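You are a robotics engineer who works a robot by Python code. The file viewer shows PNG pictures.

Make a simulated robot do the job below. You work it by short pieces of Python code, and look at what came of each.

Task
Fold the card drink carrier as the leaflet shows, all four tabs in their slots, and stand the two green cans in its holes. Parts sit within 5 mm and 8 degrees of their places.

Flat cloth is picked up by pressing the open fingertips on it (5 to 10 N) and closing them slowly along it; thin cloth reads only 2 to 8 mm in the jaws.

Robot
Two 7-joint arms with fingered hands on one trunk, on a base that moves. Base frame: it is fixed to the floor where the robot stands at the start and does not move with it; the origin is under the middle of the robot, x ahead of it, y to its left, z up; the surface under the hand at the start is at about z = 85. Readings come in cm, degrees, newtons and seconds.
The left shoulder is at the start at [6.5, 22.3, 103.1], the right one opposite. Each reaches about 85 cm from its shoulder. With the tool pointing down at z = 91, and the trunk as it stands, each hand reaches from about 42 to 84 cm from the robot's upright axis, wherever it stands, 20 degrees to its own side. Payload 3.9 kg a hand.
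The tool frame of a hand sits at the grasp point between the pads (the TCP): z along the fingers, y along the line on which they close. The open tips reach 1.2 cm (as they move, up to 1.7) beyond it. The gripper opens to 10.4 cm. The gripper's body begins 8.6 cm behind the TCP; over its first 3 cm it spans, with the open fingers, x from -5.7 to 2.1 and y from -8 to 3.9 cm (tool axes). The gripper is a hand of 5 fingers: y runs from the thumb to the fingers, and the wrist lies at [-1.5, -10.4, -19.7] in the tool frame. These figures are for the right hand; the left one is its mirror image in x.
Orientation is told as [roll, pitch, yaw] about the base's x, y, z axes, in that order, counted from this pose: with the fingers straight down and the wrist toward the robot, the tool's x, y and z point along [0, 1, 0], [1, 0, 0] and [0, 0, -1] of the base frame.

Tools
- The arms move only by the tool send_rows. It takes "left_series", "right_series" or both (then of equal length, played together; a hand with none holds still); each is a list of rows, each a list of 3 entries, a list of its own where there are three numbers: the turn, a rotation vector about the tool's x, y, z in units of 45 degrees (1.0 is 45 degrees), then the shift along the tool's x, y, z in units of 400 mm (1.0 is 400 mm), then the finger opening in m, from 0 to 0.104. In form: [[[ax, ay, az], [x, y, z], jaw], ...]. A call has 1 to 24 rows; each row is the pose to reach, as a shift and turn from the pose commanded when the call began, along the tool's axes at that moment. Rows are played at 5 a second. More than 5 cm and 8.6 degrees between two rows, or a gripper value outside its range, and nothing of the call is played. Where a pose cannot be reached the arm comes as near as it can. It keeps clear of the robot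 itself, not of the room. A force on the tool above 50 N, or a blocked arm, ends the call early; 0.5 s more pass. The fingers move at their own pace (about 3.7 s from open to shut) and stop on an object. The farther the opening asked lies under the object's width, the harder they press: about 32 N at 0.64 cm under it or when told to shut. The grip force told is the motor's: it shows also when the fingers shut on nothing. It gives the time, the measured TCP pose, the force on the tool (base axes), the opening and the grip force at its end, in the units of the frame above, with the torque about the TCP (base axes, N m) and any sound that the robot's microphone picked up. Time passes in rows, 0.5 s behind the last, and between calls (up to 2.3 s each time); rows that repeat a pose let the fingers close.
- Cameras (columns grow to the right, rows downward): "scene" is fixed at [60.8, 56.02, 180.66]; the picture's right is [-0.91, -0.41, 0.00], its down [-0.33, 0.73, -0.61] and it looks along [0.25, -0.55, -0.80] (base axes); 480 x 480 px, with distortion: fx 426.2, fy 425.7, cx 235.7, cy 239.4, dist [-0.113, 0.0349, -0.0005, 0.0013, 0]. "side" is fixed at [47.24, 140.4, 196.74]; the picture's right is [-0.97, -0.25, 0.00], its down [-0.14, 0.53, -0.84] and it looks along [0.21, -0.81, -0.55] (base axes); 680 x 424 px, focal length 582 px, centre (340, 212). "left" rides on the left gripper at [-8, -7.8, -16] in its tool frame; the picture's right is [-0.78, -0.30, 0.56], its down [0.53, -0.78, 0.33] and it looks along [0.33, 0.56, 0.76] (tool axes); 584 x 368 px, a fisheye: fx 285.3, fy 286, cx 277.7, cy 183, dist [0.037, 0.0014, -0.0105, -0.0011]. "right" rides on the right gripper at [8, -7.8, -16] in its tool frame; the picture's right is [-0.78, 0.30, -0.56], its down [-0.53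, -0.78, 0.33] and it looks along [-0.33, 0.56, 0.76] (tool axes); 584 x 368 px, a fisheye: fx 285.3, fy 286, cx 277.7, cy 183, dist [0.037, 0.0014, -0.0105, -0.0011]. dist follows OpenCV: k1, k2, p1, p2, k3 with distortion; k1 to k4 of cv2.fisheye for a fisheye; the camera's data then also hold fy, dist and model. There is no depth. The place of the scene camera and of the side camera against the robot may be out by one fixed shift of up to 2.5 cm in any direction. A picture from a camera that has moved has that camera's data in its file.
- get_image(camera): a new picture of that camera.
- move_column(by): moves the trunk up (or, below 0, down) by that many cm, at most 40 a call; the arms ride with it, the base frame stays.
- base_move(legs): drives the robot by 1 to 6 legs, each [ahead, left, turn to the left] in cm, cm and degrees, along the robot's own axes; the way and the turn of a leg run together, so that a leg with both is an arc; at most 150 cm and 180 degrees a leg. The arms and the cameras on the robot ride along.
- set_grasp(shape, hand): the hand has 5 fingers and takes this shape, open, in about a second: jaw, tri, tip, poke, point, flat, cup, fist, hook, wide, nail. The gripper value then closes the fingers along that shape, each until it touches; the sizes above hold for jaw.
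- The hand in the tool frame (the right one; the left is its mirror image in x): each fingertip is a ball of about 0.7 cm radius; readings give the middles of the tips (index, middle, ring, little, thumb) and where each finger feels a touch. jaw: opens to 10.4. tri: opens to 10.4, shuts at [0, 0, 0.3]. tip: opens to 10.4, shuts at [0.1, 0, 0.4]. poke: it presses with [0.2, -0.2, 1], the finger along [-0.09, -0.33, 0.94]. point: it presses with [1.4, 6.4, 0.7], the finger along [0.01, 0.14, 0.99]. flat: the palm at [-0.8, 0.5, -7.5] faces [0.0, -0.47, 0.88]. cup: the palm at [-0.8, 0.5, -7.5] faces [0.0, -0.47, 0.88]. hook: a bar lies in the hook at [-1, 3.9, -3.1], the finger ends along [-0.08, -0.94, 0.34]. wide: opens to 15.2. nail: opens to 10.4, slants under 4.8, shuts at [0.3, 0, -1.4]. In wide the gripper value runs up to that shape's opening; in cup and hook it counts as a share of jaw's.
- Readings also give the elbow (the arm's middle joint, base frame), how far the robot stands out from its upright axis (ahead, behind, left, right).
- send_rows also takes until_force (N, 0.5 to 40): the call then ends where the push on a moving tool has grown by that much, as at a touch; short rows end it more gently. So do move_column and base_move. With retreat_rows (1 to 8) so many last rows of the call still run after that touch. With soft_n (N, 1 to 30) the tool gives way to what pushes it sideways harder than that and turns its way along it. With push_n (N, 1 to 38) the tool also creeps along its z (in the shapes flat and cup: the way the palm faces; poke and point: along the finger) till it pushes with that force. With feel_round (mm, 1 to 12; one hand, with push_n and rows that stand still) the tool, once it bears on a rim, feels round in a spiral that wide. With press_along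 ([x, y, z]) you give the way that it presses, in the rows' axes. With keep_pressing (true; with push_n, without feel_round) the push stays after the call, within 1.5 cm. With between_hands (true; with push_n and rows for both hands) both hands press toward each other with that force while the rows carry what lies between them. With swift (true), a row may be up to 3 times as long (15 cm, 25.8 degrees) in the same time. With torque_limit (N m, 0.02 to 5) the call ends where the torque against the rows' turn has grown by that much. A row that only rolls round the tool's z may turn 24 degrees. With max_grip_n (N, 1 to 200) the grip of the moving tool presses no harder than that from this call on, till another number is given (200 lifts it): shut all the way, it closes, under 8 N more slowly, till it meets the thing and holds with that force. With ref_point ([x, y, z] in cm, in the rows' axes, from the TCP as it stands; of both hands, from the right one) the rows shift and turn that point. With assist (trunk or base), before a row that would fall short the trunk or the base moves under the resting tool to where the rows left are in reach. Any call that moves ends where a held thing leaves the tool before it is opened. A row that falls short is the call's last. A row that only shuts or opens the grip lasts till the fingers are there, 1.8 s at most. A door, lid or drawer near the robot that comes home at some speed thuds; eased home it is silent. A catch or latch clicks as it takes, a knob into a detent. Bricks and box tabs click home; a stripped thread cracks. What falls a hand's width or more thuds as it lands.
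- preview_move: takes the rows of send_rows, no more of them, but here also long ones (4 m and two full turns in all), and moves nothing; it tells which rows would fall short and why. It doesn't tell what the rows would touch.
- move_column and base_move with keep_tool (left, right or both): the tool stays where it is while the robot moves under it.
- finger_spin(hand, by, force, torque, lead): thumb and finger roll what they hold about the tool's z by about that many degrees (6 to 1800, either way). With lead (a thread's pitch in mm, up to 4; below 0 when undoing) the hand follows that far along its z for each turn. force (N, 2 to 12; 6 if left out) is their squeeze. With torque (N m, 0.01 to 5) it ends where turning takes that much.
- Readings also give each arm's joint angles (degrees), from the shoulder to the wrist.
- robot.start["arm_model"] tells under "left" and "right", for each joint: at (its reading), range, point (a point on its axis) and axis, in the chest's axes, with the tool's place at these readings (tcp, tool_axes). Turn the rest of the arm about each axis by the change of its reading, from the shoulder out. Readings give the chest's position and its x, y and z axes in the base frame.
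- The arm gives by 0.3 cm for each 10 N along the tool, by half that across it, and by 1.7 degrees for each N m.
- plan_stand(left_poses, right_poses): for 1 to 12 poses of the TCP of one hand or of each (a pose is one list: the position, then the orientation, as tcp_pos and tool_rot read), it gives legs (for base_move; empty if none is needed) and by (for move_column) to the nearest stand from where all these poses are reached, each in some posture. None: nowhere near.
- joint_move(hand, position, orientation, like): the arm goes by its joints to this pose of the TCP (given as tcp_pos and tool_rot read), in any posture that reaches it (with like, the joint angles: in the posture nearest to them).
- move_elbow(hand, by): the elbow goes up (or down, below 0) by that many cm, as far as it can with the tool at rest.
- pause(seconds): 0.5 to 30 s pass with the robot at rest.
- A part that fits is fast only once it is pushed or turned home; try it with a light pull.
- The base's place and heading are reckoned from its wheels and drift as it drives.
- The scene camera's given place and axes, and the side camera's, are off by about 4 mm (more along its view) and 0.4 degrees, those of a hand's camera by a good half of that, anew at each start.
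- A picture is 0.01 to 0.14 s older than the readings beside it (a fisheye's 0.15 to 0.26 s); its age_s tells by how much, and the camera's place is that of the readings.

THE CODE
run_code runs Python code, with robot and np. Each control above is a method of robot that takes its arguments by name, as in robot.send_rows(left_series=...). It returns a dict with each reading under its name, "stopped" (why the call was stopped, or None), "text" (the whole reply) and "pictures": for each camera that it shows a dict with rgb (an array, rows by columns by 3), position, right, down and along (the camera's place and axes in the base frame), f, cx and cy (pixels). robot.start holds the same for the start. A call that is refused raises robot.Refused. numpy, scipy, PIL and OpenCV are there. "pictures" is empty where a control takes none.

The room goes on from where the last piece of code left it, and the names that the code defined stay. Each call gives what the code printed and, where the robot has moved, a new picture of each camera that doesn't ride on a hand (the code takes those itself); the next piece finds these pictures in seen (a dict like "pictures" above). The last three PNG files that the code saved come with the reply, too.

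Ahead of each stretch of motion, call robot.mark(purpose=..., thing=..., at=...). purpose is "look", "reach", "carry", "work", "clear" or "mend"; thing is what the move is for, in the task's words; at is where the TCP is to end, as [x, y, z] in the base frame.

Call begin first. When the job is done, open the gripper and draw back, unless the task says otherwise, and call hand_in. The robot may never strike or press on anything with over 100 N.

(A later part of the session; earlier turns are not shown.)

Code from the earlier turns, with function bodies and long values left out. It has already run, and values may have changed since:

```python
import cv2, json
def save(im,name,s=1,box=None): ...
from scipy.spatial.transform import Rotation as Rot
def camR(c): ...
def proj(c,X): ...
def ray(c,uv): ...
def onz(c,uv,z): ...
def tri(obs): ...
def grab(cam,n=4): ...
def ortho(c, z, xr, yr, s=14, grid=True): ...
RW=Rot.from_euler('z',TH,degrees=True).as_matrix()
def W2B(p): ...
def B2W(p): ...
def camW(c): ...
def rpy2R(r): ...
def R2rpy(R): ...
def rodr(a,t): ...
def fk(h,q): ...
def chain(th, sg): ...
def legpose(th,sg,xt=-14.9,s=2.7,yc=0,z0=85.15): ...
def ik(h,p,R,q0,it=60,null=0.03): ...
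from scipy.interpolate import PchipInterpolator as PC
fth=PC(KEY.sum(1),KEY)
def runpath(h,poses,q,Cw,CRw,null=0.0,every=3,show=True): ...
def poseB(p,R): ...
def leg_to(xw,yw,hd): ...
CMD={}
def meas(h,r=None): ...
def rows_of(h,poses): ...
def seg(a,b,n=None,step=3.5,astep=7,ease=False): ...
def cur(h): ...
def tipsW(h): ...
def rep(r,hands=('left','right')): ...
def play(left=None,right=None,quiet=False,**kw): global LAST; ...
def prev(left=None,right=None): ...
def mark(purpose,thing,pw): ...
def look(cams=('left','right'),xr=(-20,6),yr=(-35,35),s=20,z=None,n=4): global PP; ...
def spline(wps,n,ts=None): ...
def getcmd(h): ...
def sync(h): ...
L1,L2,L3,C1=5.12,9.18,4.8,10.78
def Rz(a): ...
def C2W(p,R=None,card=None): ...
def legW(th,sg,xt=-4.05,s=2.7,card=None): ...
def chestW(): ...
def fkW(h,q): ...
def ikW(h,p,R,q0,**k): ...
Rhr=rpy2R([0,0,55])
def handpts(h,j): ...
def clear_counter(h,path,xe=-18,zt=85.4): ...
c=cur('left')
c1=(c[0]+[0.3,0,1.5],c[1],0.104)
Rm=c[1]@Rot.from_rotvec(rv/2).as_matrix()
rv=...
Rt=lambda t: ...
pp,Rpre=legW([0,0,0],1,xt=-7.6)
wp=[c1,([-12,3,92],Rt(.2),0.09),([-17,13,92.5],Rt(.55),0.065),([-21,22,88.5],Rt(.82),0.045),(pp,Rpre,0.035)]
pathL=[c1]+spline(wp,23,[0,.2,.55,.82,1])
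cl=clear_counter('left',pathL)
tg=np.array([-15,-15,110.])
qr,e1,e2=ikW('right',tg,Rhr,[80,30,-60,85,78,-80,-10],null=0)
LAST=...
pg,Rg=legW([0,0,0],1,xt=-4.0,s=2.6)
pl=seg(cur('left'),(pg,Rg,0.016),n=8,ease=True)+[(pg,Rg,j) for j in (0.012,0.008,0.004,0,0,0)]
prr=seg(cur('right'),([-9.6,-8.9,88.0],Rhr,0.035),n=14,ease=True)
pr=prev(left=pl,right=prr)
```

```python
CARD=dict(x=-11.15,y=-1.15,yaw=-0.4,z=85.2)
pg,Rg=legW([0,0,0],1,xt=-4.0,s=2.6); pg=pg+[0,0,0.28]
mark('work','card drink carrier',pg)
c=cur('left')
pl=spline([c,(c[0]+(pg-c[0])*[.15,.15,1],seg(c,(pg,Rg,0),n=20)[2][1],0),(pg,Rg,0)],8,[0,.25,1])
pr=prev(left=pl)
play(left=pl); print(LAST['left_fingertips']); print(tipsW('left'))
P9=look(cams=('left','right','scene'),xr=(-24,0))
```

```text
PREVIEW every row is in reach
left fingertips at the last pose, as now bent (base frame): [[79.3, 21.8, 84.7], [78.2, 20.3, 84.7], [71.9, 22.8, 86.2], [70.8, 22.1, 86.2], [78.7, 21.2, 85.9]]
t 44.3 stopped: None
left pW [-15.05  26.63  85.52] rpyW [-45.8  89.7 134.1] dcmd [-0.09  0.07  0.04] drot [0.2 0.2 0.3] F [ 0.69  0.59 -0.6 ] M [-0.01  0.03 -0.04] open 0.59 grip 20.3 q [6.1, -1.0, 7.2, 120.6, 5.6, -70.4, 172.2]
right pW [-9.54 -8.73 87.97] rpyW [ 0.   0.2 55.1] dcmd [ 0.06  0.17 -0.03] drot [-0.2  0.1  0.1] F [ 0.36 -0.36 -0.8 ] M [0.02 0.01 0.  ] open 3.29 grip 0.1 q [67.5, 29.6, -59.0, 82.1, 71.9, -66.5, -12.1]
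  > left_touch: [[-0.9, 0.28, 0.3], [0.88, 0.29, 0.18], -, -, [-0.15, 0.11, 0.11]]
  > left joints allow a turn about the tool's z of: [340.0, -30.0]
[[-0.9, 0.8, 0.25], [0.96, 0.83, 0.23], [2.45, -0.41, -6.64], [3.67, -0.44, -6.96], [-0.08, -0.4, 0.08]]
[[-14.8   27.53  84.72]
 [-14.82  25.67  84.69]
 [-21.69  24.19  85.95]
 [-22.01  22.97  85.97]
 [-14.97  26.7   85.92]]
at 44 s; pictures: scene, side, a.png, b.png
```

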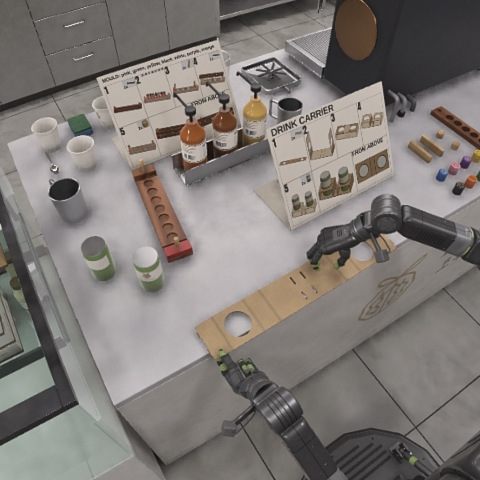

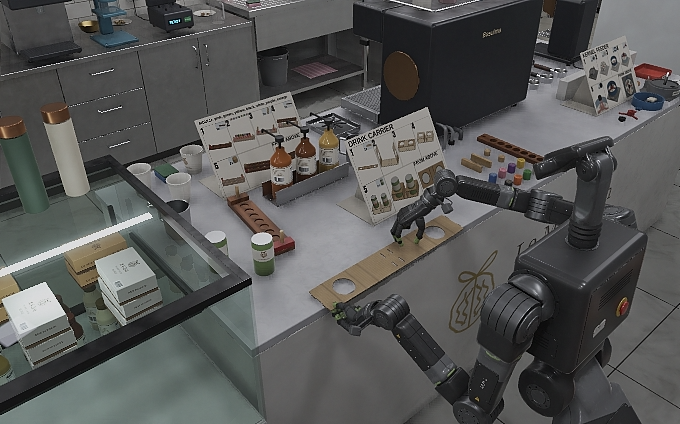

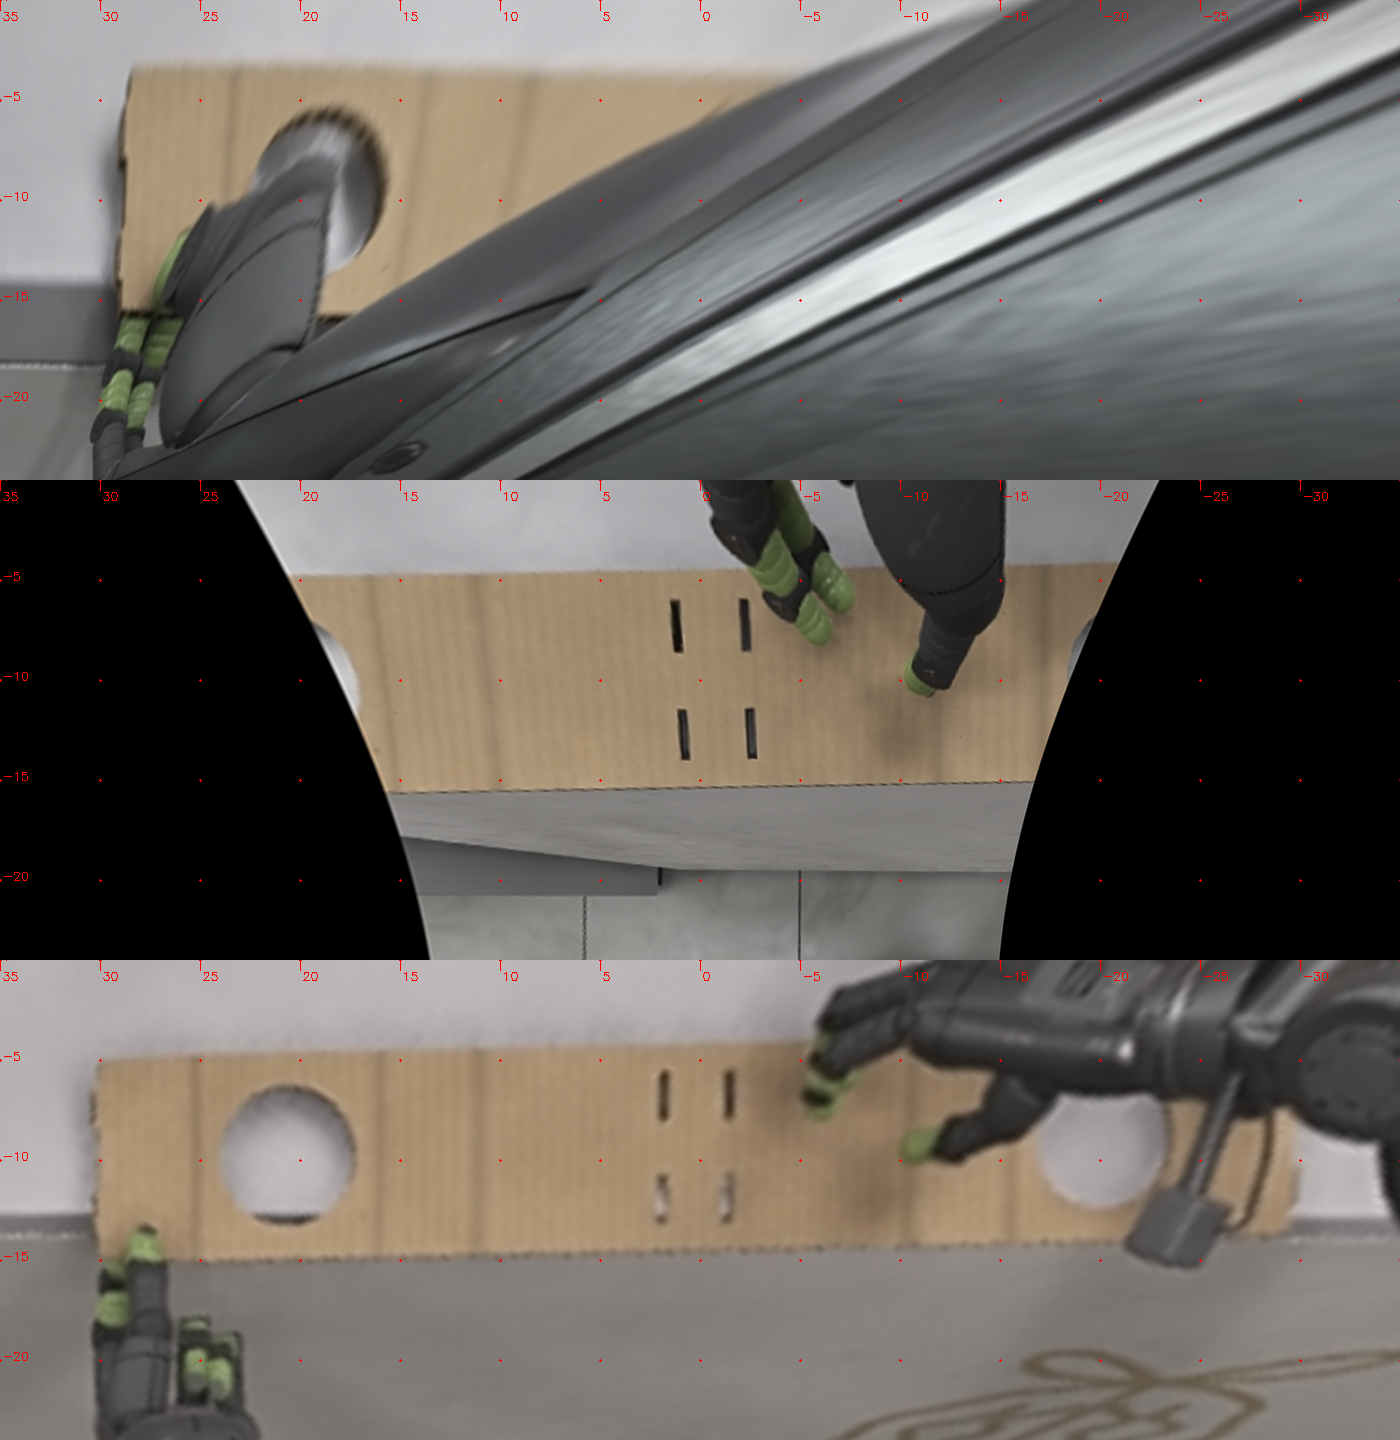

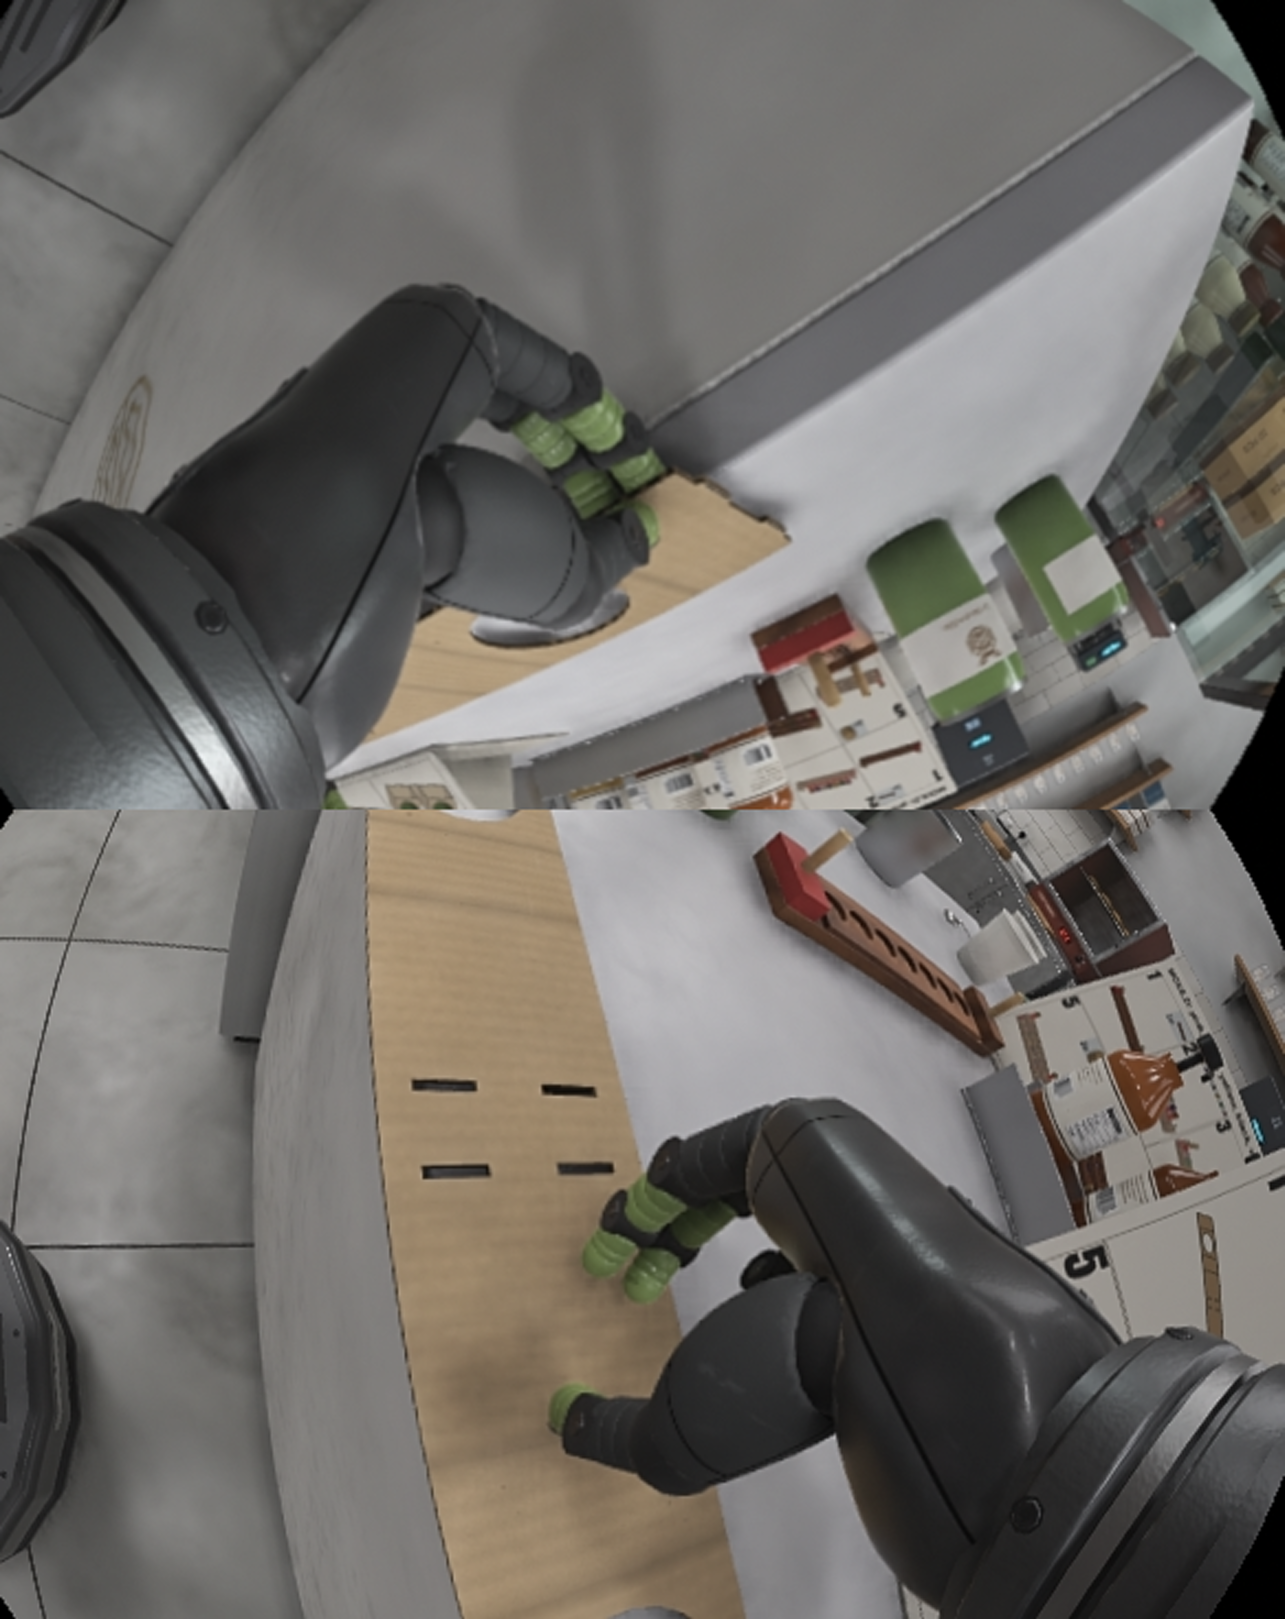

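```python
Rx=lambda a:Rot.from_euler('x',a,degrees=True).as_matrix()
mark('work','floor panel of the card drink carrier',[-9.4,-8.9,86.45])
c=cur('left'); Rt4=c[1]@Rx(-4); print(Rt4[:,2])
Rhr2=Rhr@Rx(1.0)
pl=seg(c,(c[0]+[0,0,-0.08],Rt4,0),n=5); prr=seg(cur('right'),([-9.4,-8.9,86.75],Rhr2,0.035),n=5)
pr=prev(left=pl,right=prr)
play(left=pl,right=prr)
r=play(right=[cur('right')]*7,push_n=10,keep_pressing=True); print(tipsW('right'))
P9=look(cams=('left','right','scene'),xr=(-24,0))
```

```text
[ 1.   -0.01 -0.07]
PREVIEW every row is in reach
left fingertips at the last pose, as now bent (base frame): [[79.3, 21.8, 84.6], [78.2, 20.4, 84.6], [71.7, 22.9, 86.2], [70.7, 22.1, 86.4], [78.7, 21.2, 85.8]]
right fingertips at the last pose, as now bent (base frame): [[65.1, -9.6, 86.3], [65.8, -11.3, 86.3], [63.5, -13.8, 92.3], [63.8, -14.9, 92.9], [60.9, -12.2, 86.5]]
t 45.7 stopped: None
left pW [-15.05  26.55  85.36] rpyW [ -2.2  85.8 177.3] dcmd [-0.09 -0.   -0.04] drot [ 0.2  0.2 -0.1] F [-0.94 -0.4  -0.4 ] M [ 0.04 -0.01  0.01] open 0.59 grip 19.9 q [8.5, -0.7, 7.1, 120.4, 5.2, -76.5, 172.4]
right pW [-9.33 -8.87 86.7 ] rpyW [-0.1  1.1 55.1] dcmd [ 0.07  0.03 -0.05] drot [-0.1 -0.   0.1] F [0.24 0.89 0.8 ] M [ 0.03 -0.02  0.01] open 3.29 grip 0.1 q [67.2, 28.8, -59.5, 80.3, 71.5, -66.3, -13.1]
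  > left_touch: [[-0.77, 0.26, 0.32], [0.9, 0.34, 0.2], -, -, [-0.15, -0.03, 0.09]]
  > left joints allow a turn about the tool's z of: [360.0, -20.0]
  > right joints allow a turn about the tool's z of: [170.0, -70.0]
t 47.7 stopped: None
left pW [-15.12  26.57  85.38] rpyW [ -2.5  85.9 177. ] dcmd [-0.16  0.01 -0.02] drot [ 0.2  0.1 -0.1] F [0.05 0.28 0.5 ] M [-0.01  0.04  0.03] open 0.57 grip 20.2 q [8.5, -0.7, 7.2, 120.3, 5.2, -76.5, 172.4]
right pW [-9.29 -8.92 86.48] rpyW [-0.   0.4 55.1] dcmd [0.18 0.   0.63] drot [ 0.5 -0.4  0.1] F [-0.2  -2.19 10.6 ] M [ 0.12 -0.07  0.  ] open 3.36 grip 0.0 q [66.5, 28.8, -59.3, 80.1, 71.4, -65.3, -13.4]
  > left_mean force: [0.17, 0.01, 0.22]
  > left_touch: [[-0.74, 0.29, 0.34], [0.91, 0.25, 0.21], -, -, [-0.1, -0.03, 0.07]]
  > right_mean force: [-0.45, -0.61, 8.04]
  > right_still pressing with: 10
  > right_touch: [[1.16, 2.35, 1.21], [-1.31, 2.3, 1.28], -, -, [0.43, -2.96, 1.18]]
  > right joints allow a turn about the tool's z of: [160.0, -70.0]
[[ -8.69  -6.49  86.05]
 [ -7.17  -7.44  86.  ]
 [ -7.62 -10.9   91.95]
 [ -6.73 -11.62  92.59]
 [-10.67 -10.93  86.16]]
at 48 s; pictures: scene, side, a.png, b.png
```

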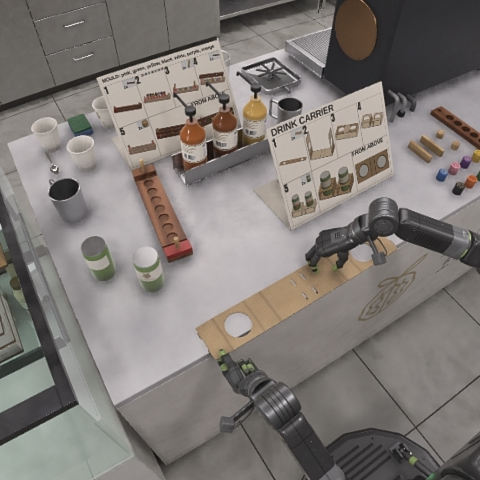

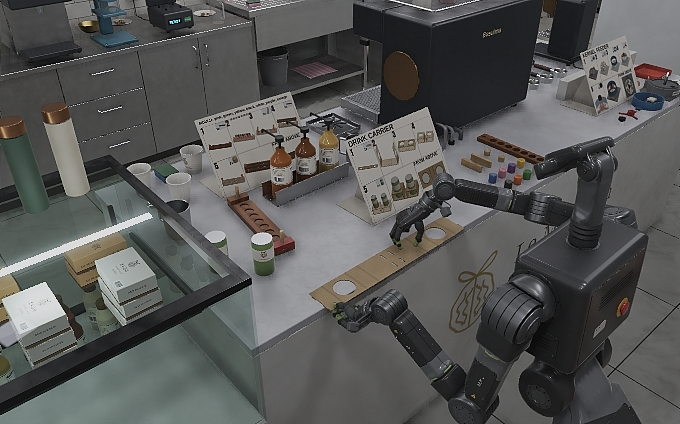

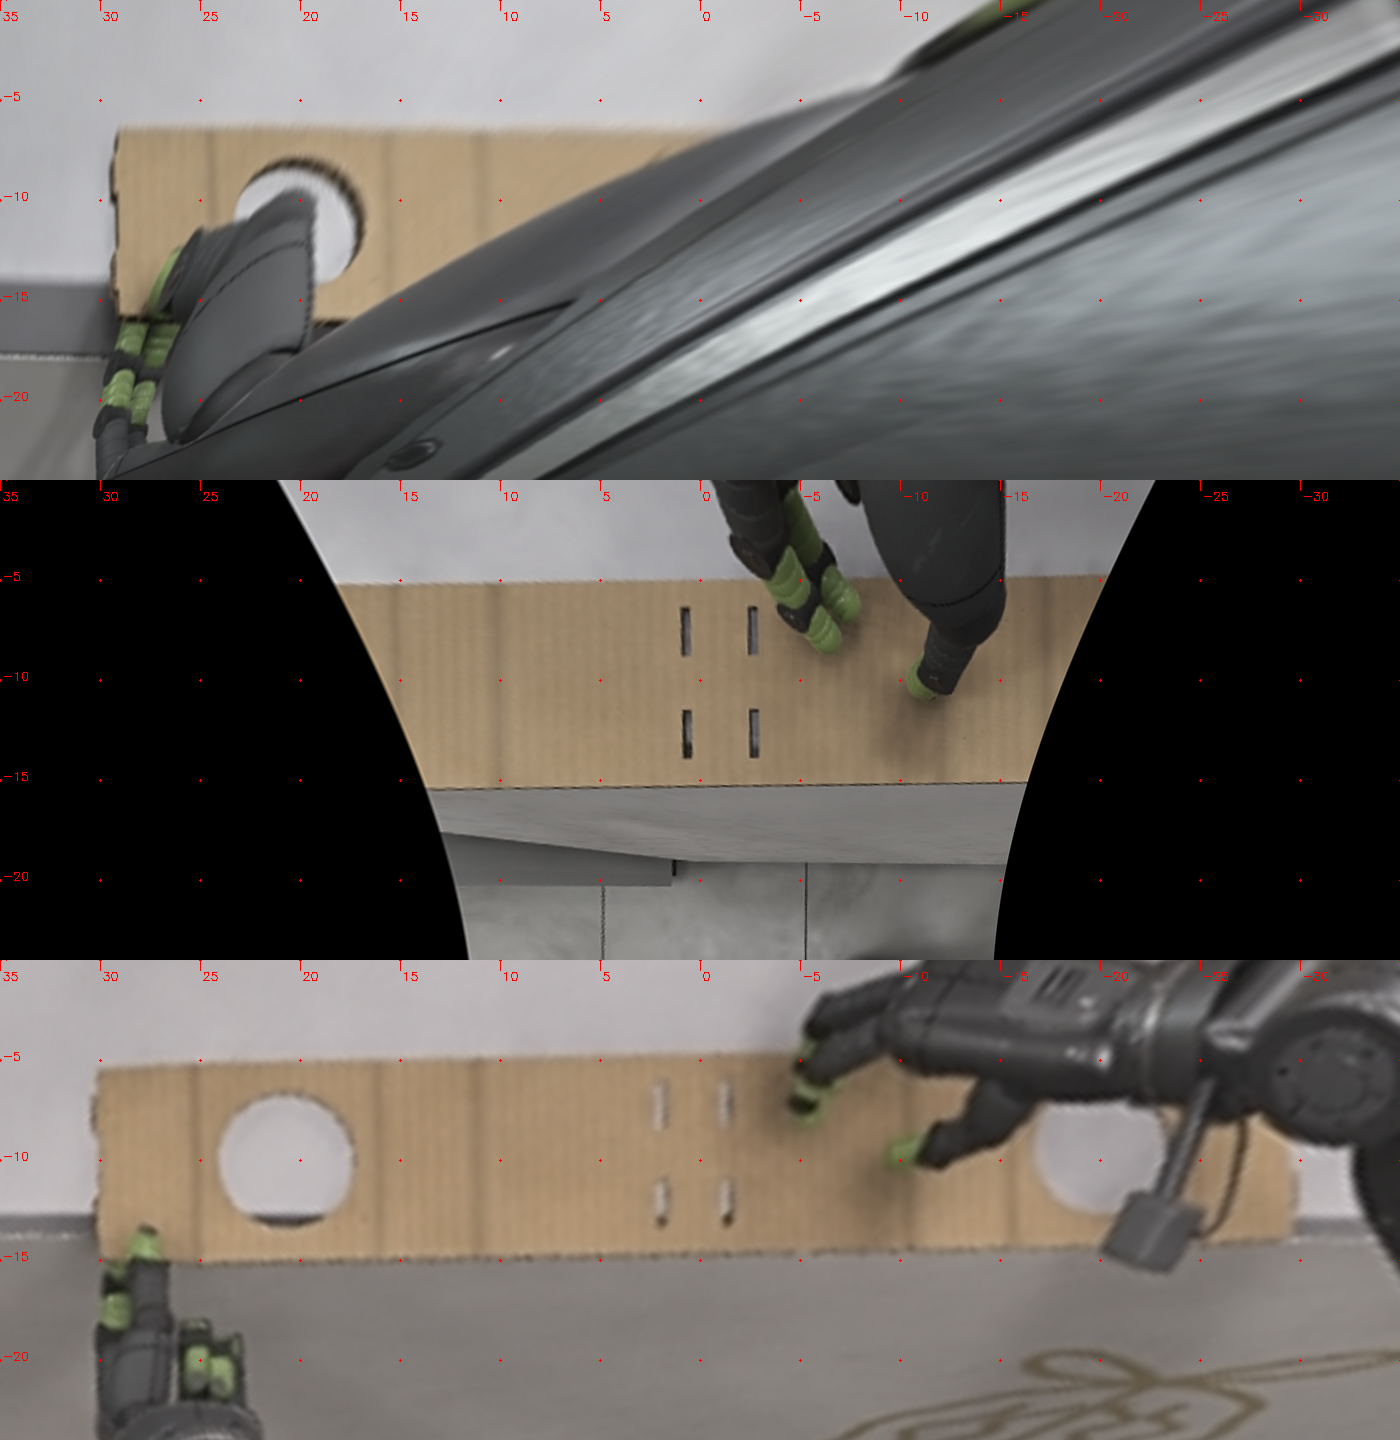

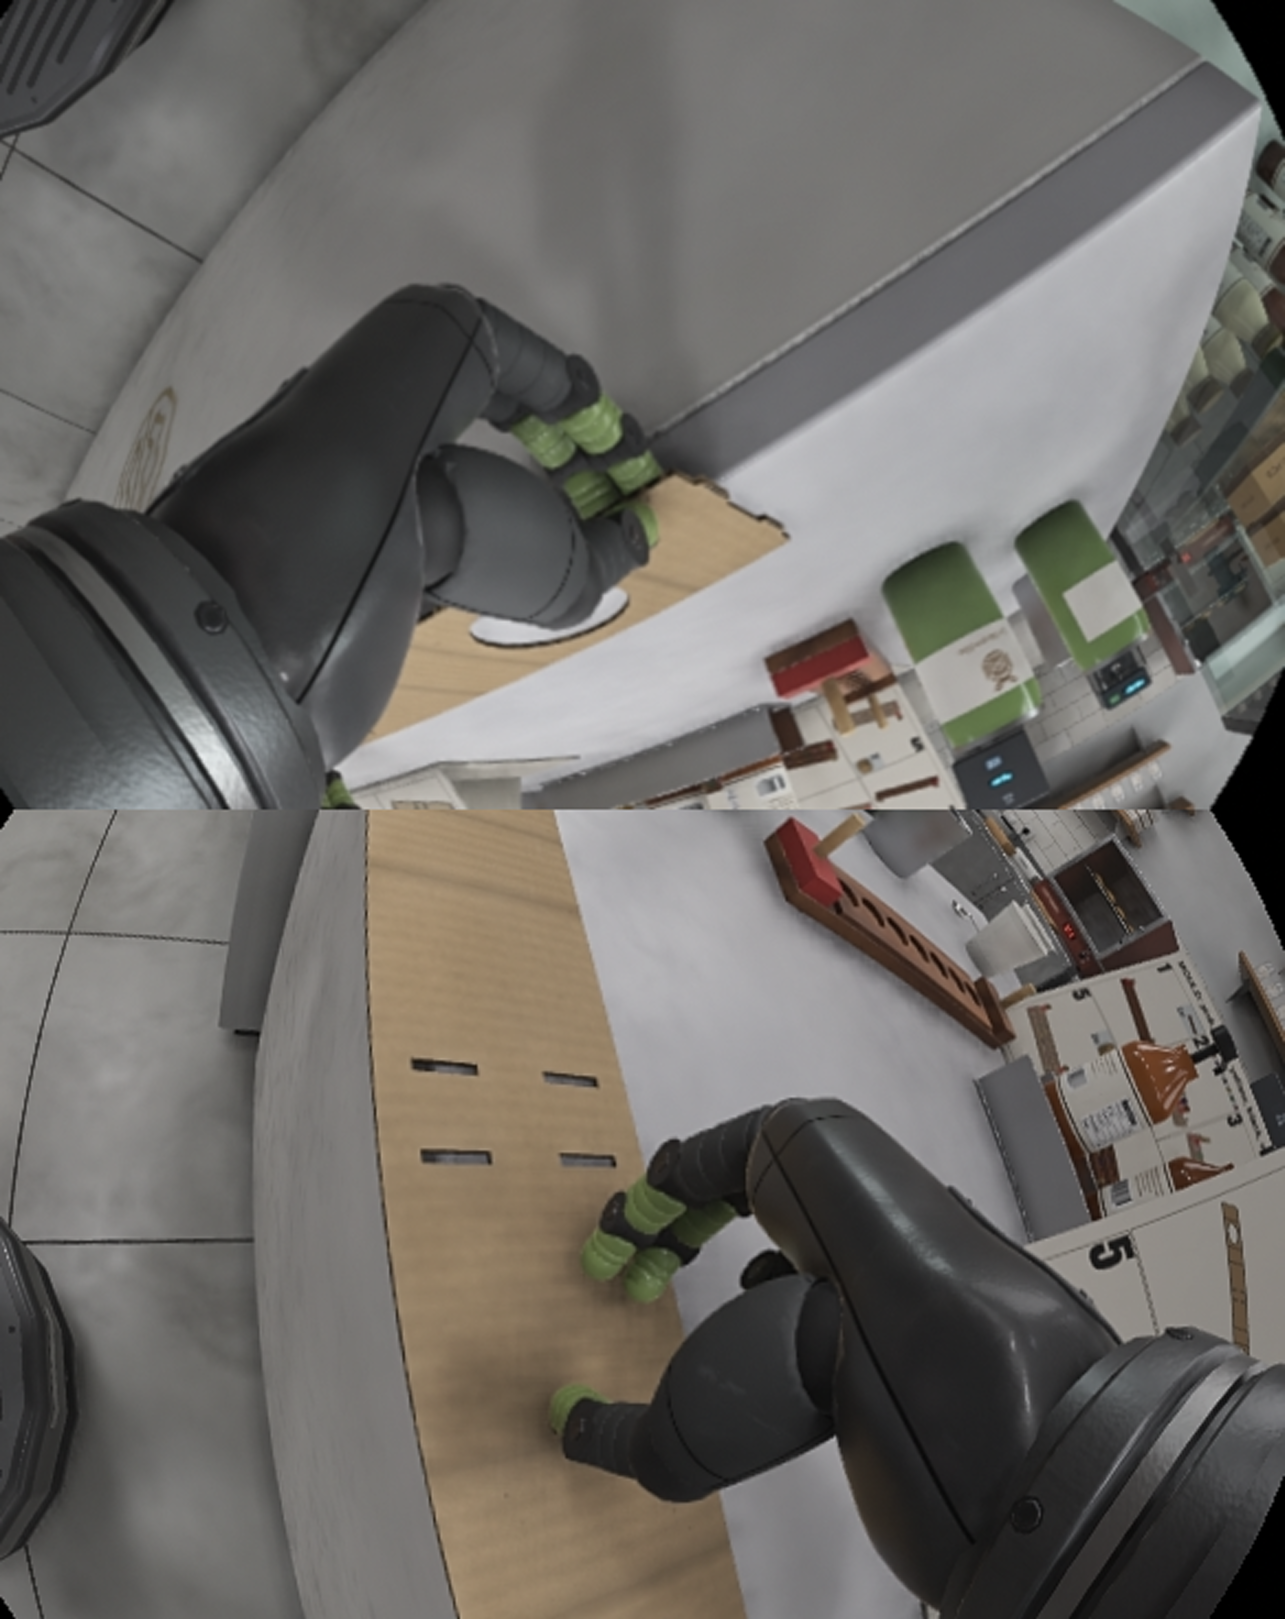

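```python
CARD=dict(x=-10.35,y=-0.97,yaw=0.8,z=85.2); ZC=85.28
def legframe(th,sg,card=None): return legW(th,sg,xt=0,s=0,card=card)
def graspG(h,sg,th=(0,0,0)):
    p,R=legframe(th,sg); return (R.T@(CMD[h][0]-p),R.T@CMD[h][1])
def toolat(th,sg,G):
    p,R=legframe(th,sg); return (p+R@G[0],R@G[1],0.0)
GL=graspG('left',1); print(GL)
def wire(thL,thR,card=None):
    L=[]
    for sg,th in ((1,thL),(-1,thR)):
        p,a=chain(th,sg); w=[5,5,5,4.8]
        for i in range(4): L.append(([-w[i],*p[i]],[w[i],*p[i]]))
        for i in range(3):
            for s_ in (-1,1): L.append(([s_*w[i],*p[i]],[s_*w[i+1],*p[i+1]]))
        for s_ in (-1,1): L.append(([s_*1.3,sg*1.62,0.1],[s_*3.7,sg*1.62,0.1]))
    for s_ in (-1,1): L.append(([s_*5,-C1,0],[s_*5,C1,0]))
    return [(C2W(a,card=card),C2W(b,card=card)) for a,b in L]
def overlay(c,lines,s=2.5,box=None,col=(255,0,0)):
    cw=camW(c); im=cv2.resize(c['rgb'],None,fx=s,fy=s,interpolation=cv2.INTER_CUBIC)
    for a,b in lines:
        n=int(np.linalg.norm(np.asarray(b)-a)*2)+2
        for u in (proj(cw,np.linspace(a,b,n))+0.5)*s-0.5:
            if np.all(np.abs(u)<5000): cv2.circle(im,(int(round(u[0])),int(round(u[1]))),1,col,-1)
    if box: im=im[int(box[1]*s):int(box[3]*s),int(box[0]*s):int(box[2]*s)]
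    return im
def check(thL,thR):
    global PP
    PP={c:grab(c,4) for c in ('left','right','scene','side')}; L=wire(thL,thR)
    save(np.vstack([overlay(PP[c],L,2.2) for c in ('left','right')]),'b.png')
    save(np.hstack([overlay(PP['scene'],[],4,(190,200,400,380)),overlay(PP['side'],[],4,(300,170,470,350))]),'a.png')
    return PP
angs=[2,5,9,14,20,27,34,42,50,58,66,74,82,90,98,106,114,122,128]
pl=[toolat(fth(a),1,GL) for a in angs]
pr=prev(left=[toolat(fth(a),1,GL) for a in range(12,271,12)]+[toolat([90,90,90],1,GL)])
mark('work','left wing of the card drink carrier',toolat([90,90,90],1,GL)[0])
if 'every row is in reach' in pr:
    play(left=pl); print(LAST['left_fingertips'],fth(angs[-1]))
    P10=check(fth(angs[-1]),[0,0,0])
```

```text
(array([-2.51, -0.2 , -4.22]), array([[ 1.  , -0.  ,  0.02],
       [-0.  ,  1.  ,  0.07],
       [-0.02, -0.07,  1.  ]]))
PREVIEW left hand would fall short: row 16 (row 16: the arm would meet the robot's body; short by 0.8 cm and 235.0 degrees; another posture of the arm reaches the last pose; with assist the robot looks for a place from which the rows are in reach)
left fingertips at the last pose, as now bent (base frame): [[64.1, -1.2, 87.0], [64.0, -1.1, 88.7], [59.3, 4.0, 90.2], [59.0, 4.4, 91.3], [64.7, 0.0, 87.7]]
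at 48 s; pictures: scene, side
```

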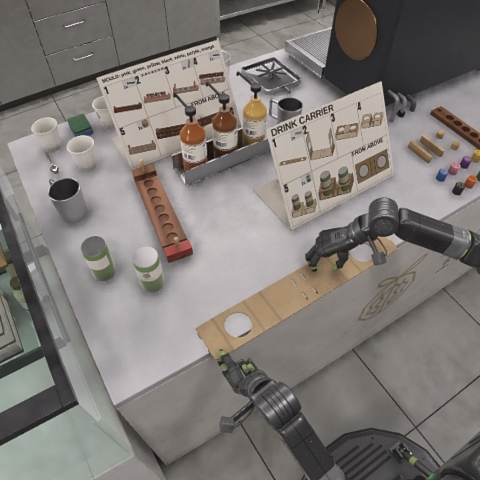

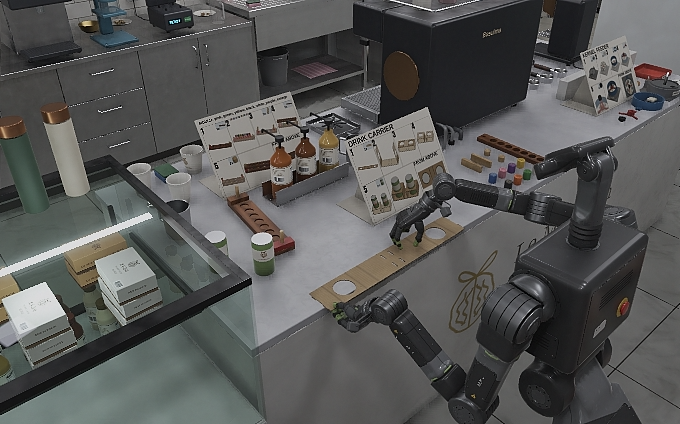

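```python
def rows_of(h,poses):
    p0,Ra=CMD[h]; rows=[]; last=np.zeros(3)
    for p,R,j in poses:
        v=Rot.from_matrix(Ra.T@R).as_rotvec(degrees=True); n=np.linalg.norm(v)
        if n>1e-6:
            alt=v/n*(n-360)
            if np.linalg.norm(alt-last)<np.linalg.norm(v-last): v=alt
        last=v
        rows.append([[float(x) for x in v/45],[float(x) for x in Ra.T@(np.asarray(p)-p0)/40],float(j)])
    return rows
pr=prev(left=[toolat(fth(a),1,GL) for a in range(12,271,12)]+[toolat([90,90,90],1,GL)])
if 'every row is in reach' in pr:
    play(left=pl); print(LAST['left_fingertips'],fth(angs[-1]))
    P10=check(fth(angs[-1]),[0,0,0])
```

```text
PREVIEW every row is in reach
left fingertips at the last pose, as now bent (base frame): [[64.1, -1.2, 87.0], [64.0, -1.1, 88.7], [59.3, 4.0, 90.2], [59.0, 4.4, 91.3], [64.7, 0.0, 87.7]]
t 52.0 stopped: None
left pW [-14.82   6.07 100.65] rpyW [-92.3 -39.5  96.3] dcmd [-0.15  0.06  0.09] drot [ 0.  -0.2  0.2] F [-0.84  0.88  0.1 ] M [-0.1  -0.05  0.02] open 0.52 grip 20.1 q [33.9, 6.8, -61.3, 97.1, -85.5, -93.1, 129.8]
right pW [-9.31 -8.89 86.45] rpyW [-0.1  0.4 55.1] dcmd [0.16 0.04 0.6 ] drot [ 0.4 -0.4  0.1] F [-1.18 -0.93  9.6 ] M [ 0.17 -0.05 -0.01] open 3.62 grip 0.1 q [66.6, 28.8, -59.3, 80.3, 71.3, -65.4, -13.4]
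  > left_touch: [[-0.78, 0.45, 0.36], [0.81, 0.15, 0.19], -, -, [0.08, 0.02, 0.03]]
  > right_still pressing with: 10
  > right_touch: [[1.16, 2.51, 1.22], [-1.13, 2.32, 1.16], -, -, [0.42, -2.97, 1.27]]
  > left joints allow a turn about the tool's z of: [330.0, -60.0]
[[-0.8, 0.94, 0.29], [0.8, 0.7, 0.28], [2.45, -0.41, -6.64], [3.67, -0.44, -6.96], [-0.08, -0.37, 0.1]] [75.86 34.77 18.87]
at 52 s; pictures: scene, side, b.png, a.png
```

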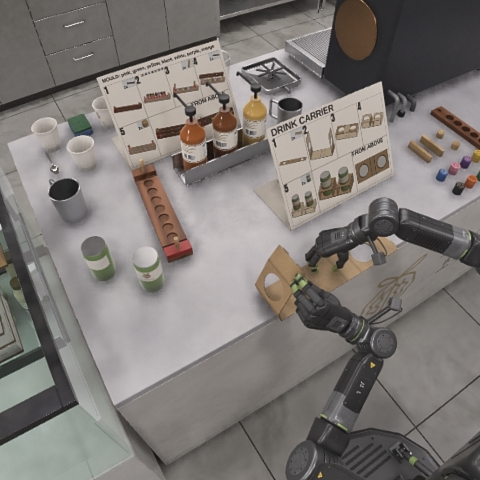

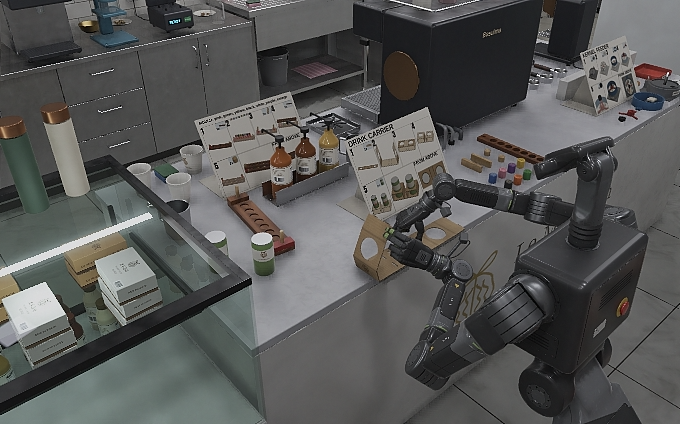

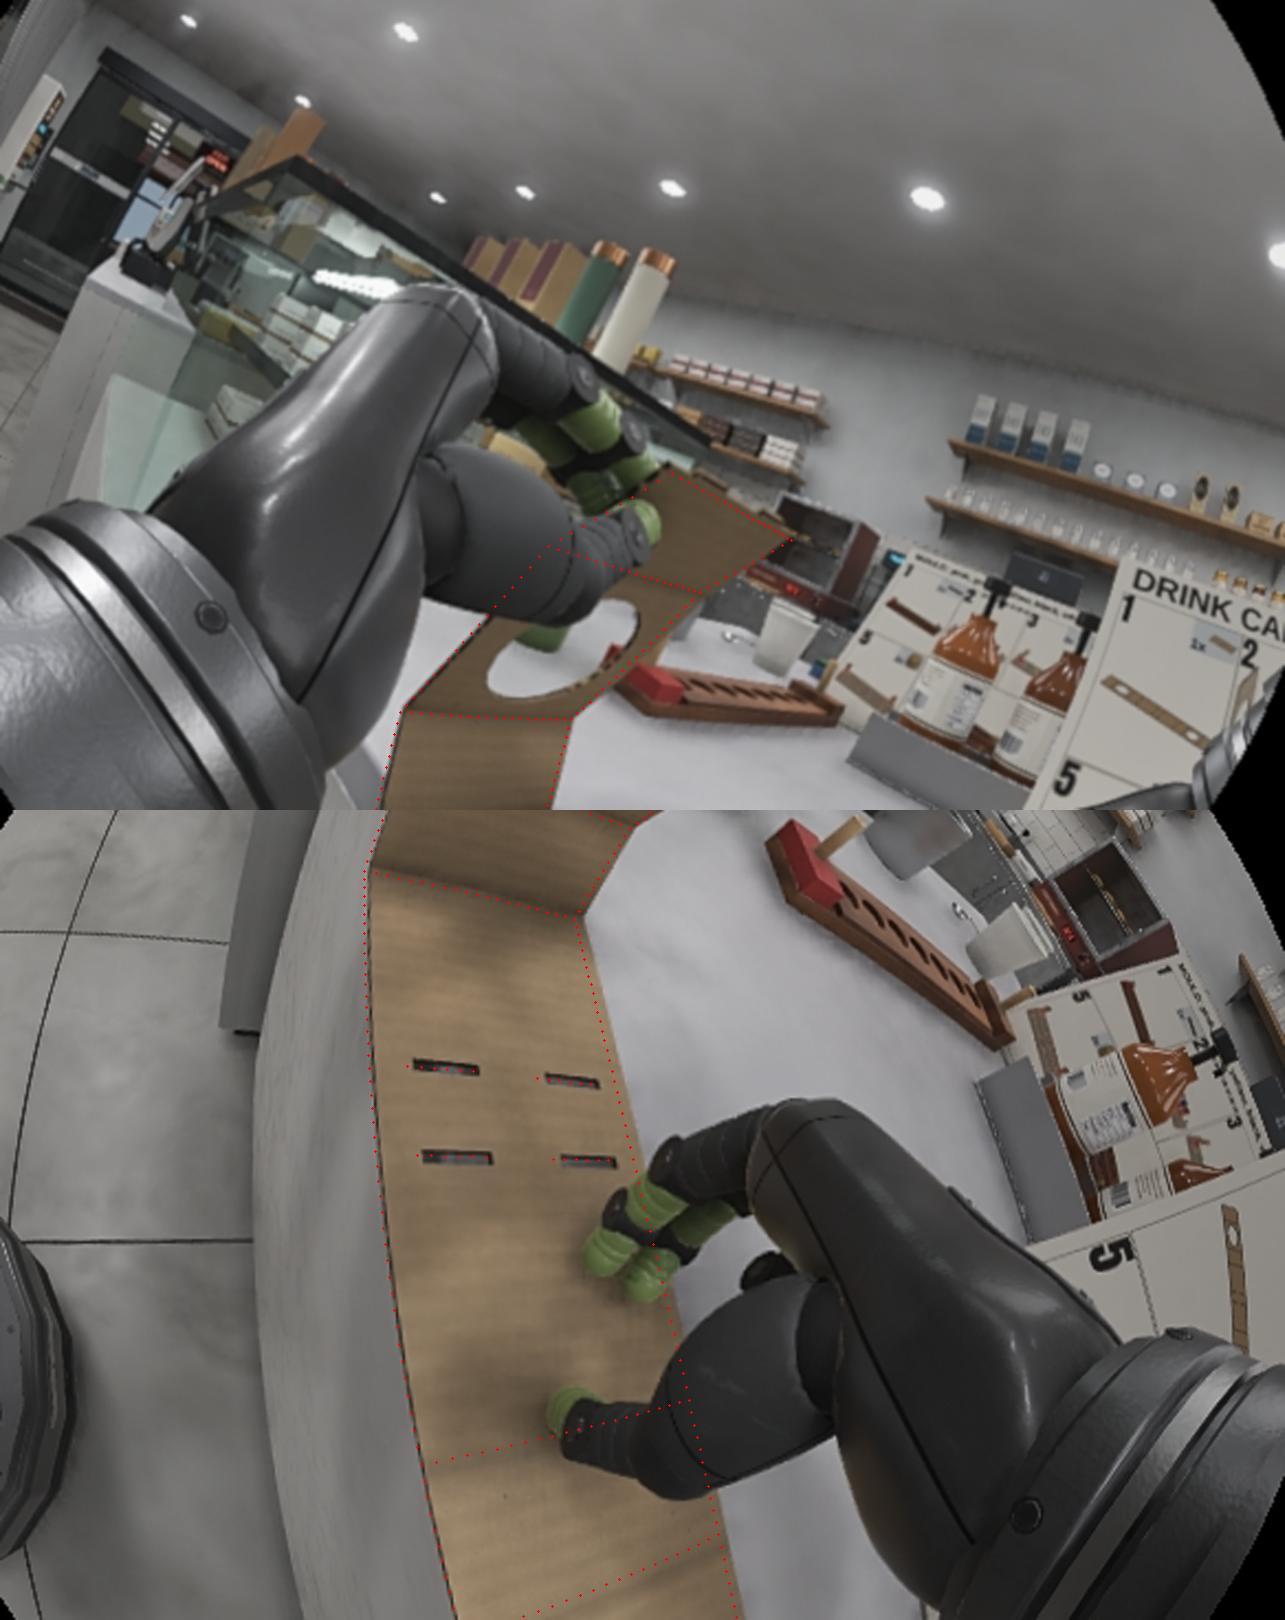

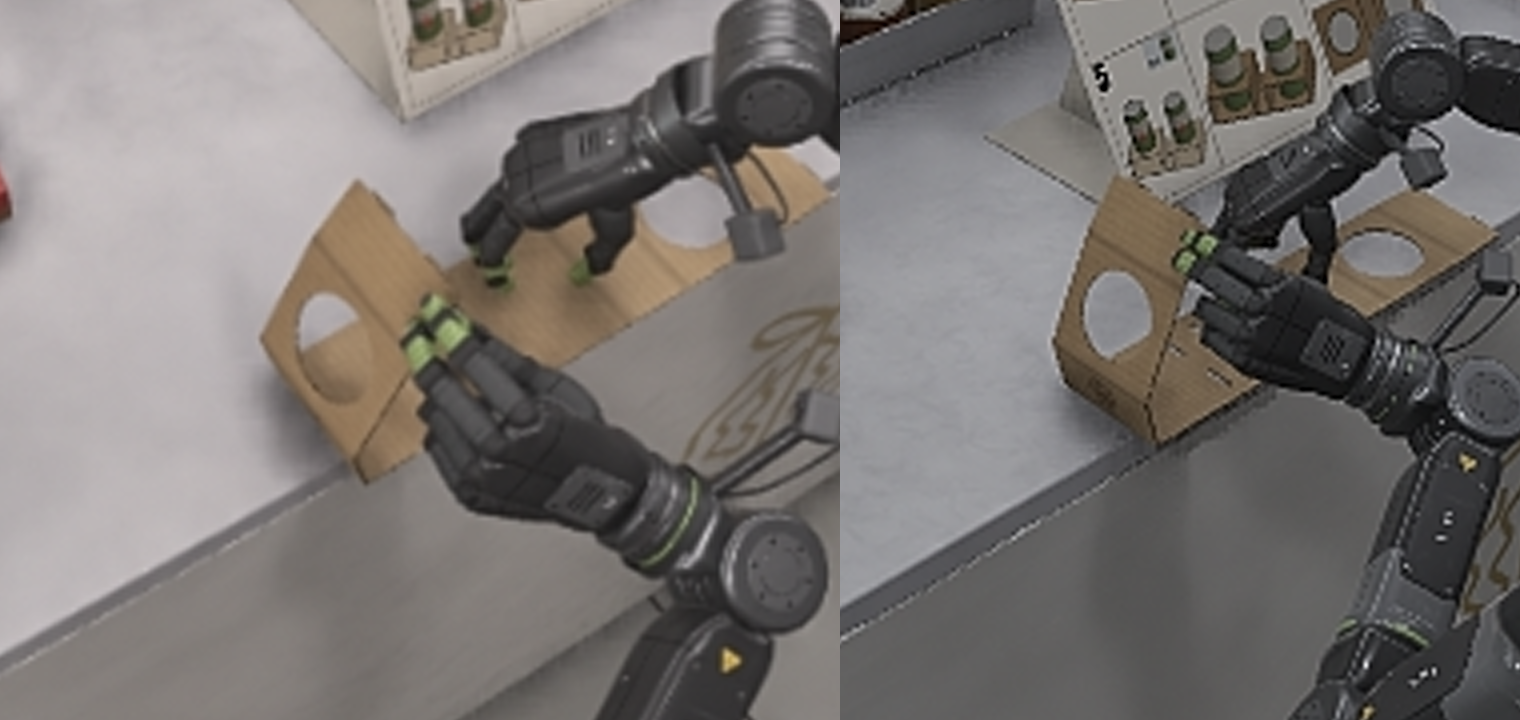

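```python
KEY2=np.array([[55,25,10],[75.86,34.77,18.87],[86,47,47],[89,60,81],[91,73,96],[91,82,97]],float)
KEY2[1]=fth(128)
f2=PC([90,128,180,230,260,270],KEY2)
def toolat(th,sg,G,lag=0):
    p,R=legframe(th,sg); Rt=R@G[1]
    ax=Rz(CARD['yaw'])[:,0]
    return (p+R@G[0],Rot.from_rotvec(ax*np.radians(lag*sg)).as_matrix()@Rt,0.0)
angs2=list(np.linspace(128,256,20)[1:])+[261,265,268,270]
pl=[toolat(f2(a),1,GL,lag=8*min(1,(a-128)/100)) for a in angs2]
print(max(np.degrees(Rot.from_matrix(a[1].T@b[1]).magnitude()) for a,b in zip([cur('left')]+pl[:-1],pl)))
H=handpts('right',0.035); pR,RR=meas('right'); XR=H[:,:3]@RR.T+pR
cl=[];cl2=[]
for a,ps in zip(angs2,pl):
    p,an=chain(f2(a),1); tip=p[3]+0.35*np.array([np.cos(an),np.sin(an)])
    E=C2W(np.array([[x,*tip] for x in np.linspace(-5,5,11)]))
    cl.append((np.linalg.norm(E[:,None]-XR[None],axis=2)-H[:,3]).min())
    HL=handpts('left',0); XL=HL[:,:3]@ps[1].T+ps[0]
    cl2.append((np.linalg.norm(XL[:,None]-XR[None],axis=2)-H[:,3]-HL[:,3:4]).min())
print(np.array(cl),np.array(cl2))
pr=prev(left=pl)
if 'every row is in reach' in pr and min(cl)>0.8:
    play(left=pl); print(LAST['left_fingertips'])
    P11=check(f2(270),[0,0,0])
```

```text
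7.432639733392222
[10.47  9.29  8.14  7.04  6.    5.06  4.24  3.59  3.12  2.88  2.89  3.13  3.1   2.69  2.45  2.41  2.61  3.    3.5   3.91  4.36  4.78  5.03] [5.44 5.93 6.83 8.02 7.97 7.54 6.99 6.5  6.12 5.83 5.66 5.58 5.59 5.69 5.86 6.04 6.18 6.15 6.17 6.22 6.3  6.27 6.27]
PREVIEW every row is in reach
left fingertips at the last pose, as now bent (base frame): [[64.1, -1.2, 88.0], [64.0, -1.1, 89.6], [59.1, 3.7, 91.4], [58.7, 3.9, 92.6], [64.7, -0.1, 88.9]]
t 57.2 stopped: None
left pW [-14.68   0.91  88.99] rpyW [ 90.3   8.2 -93.5] dcmd [-0.09  0.17  0.06] drot [ 0.2  0.3 -0.2] F [-1.06  0.13  0.8 ] M [-0.07  0.03 -0.06] open 0.55 grip 20.0 q [62.3, 37.9, -95.6, 111.3, -42.1, -38.2, 8.4]
right pW [-9.29 -8.64 86.47] rpyW [ 0.   0.3 55.1] dcmd [0.18 0.29 0.62] drot [ 0.6 -0.4  0.1] F [-0.82 -1.28  9.2 ] M [ 0.24 -0.04  0.  ] open 3.5 grip 0.0 q [66.5, 28.7, -59.2, 80.2, 71.4, -65.3, -13.4]
  > left_touch: [[-0.9, 0.39, 0.24], [0.85, 0.32, 0.16], -, -, [0.02, 0.0, 0.11]]
  > right_still pressing with: 10
  > right_touch: [[1.12, 2.45, 1.18], [-1.31, 2.27, 1.27], -, -, -]
  > left joints allow a turn about the tool's z of: [170.0, -190.0]
[[-0.9, 0.82, 0.32], [0.8, 0.7, 0.28], [2.45, -0.41, -6.64], [3.67, -0.44, -6.96], [0.01, -0.5, 0.11]]
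at 57 s; pictures: scene, side, b.png, a.png
```

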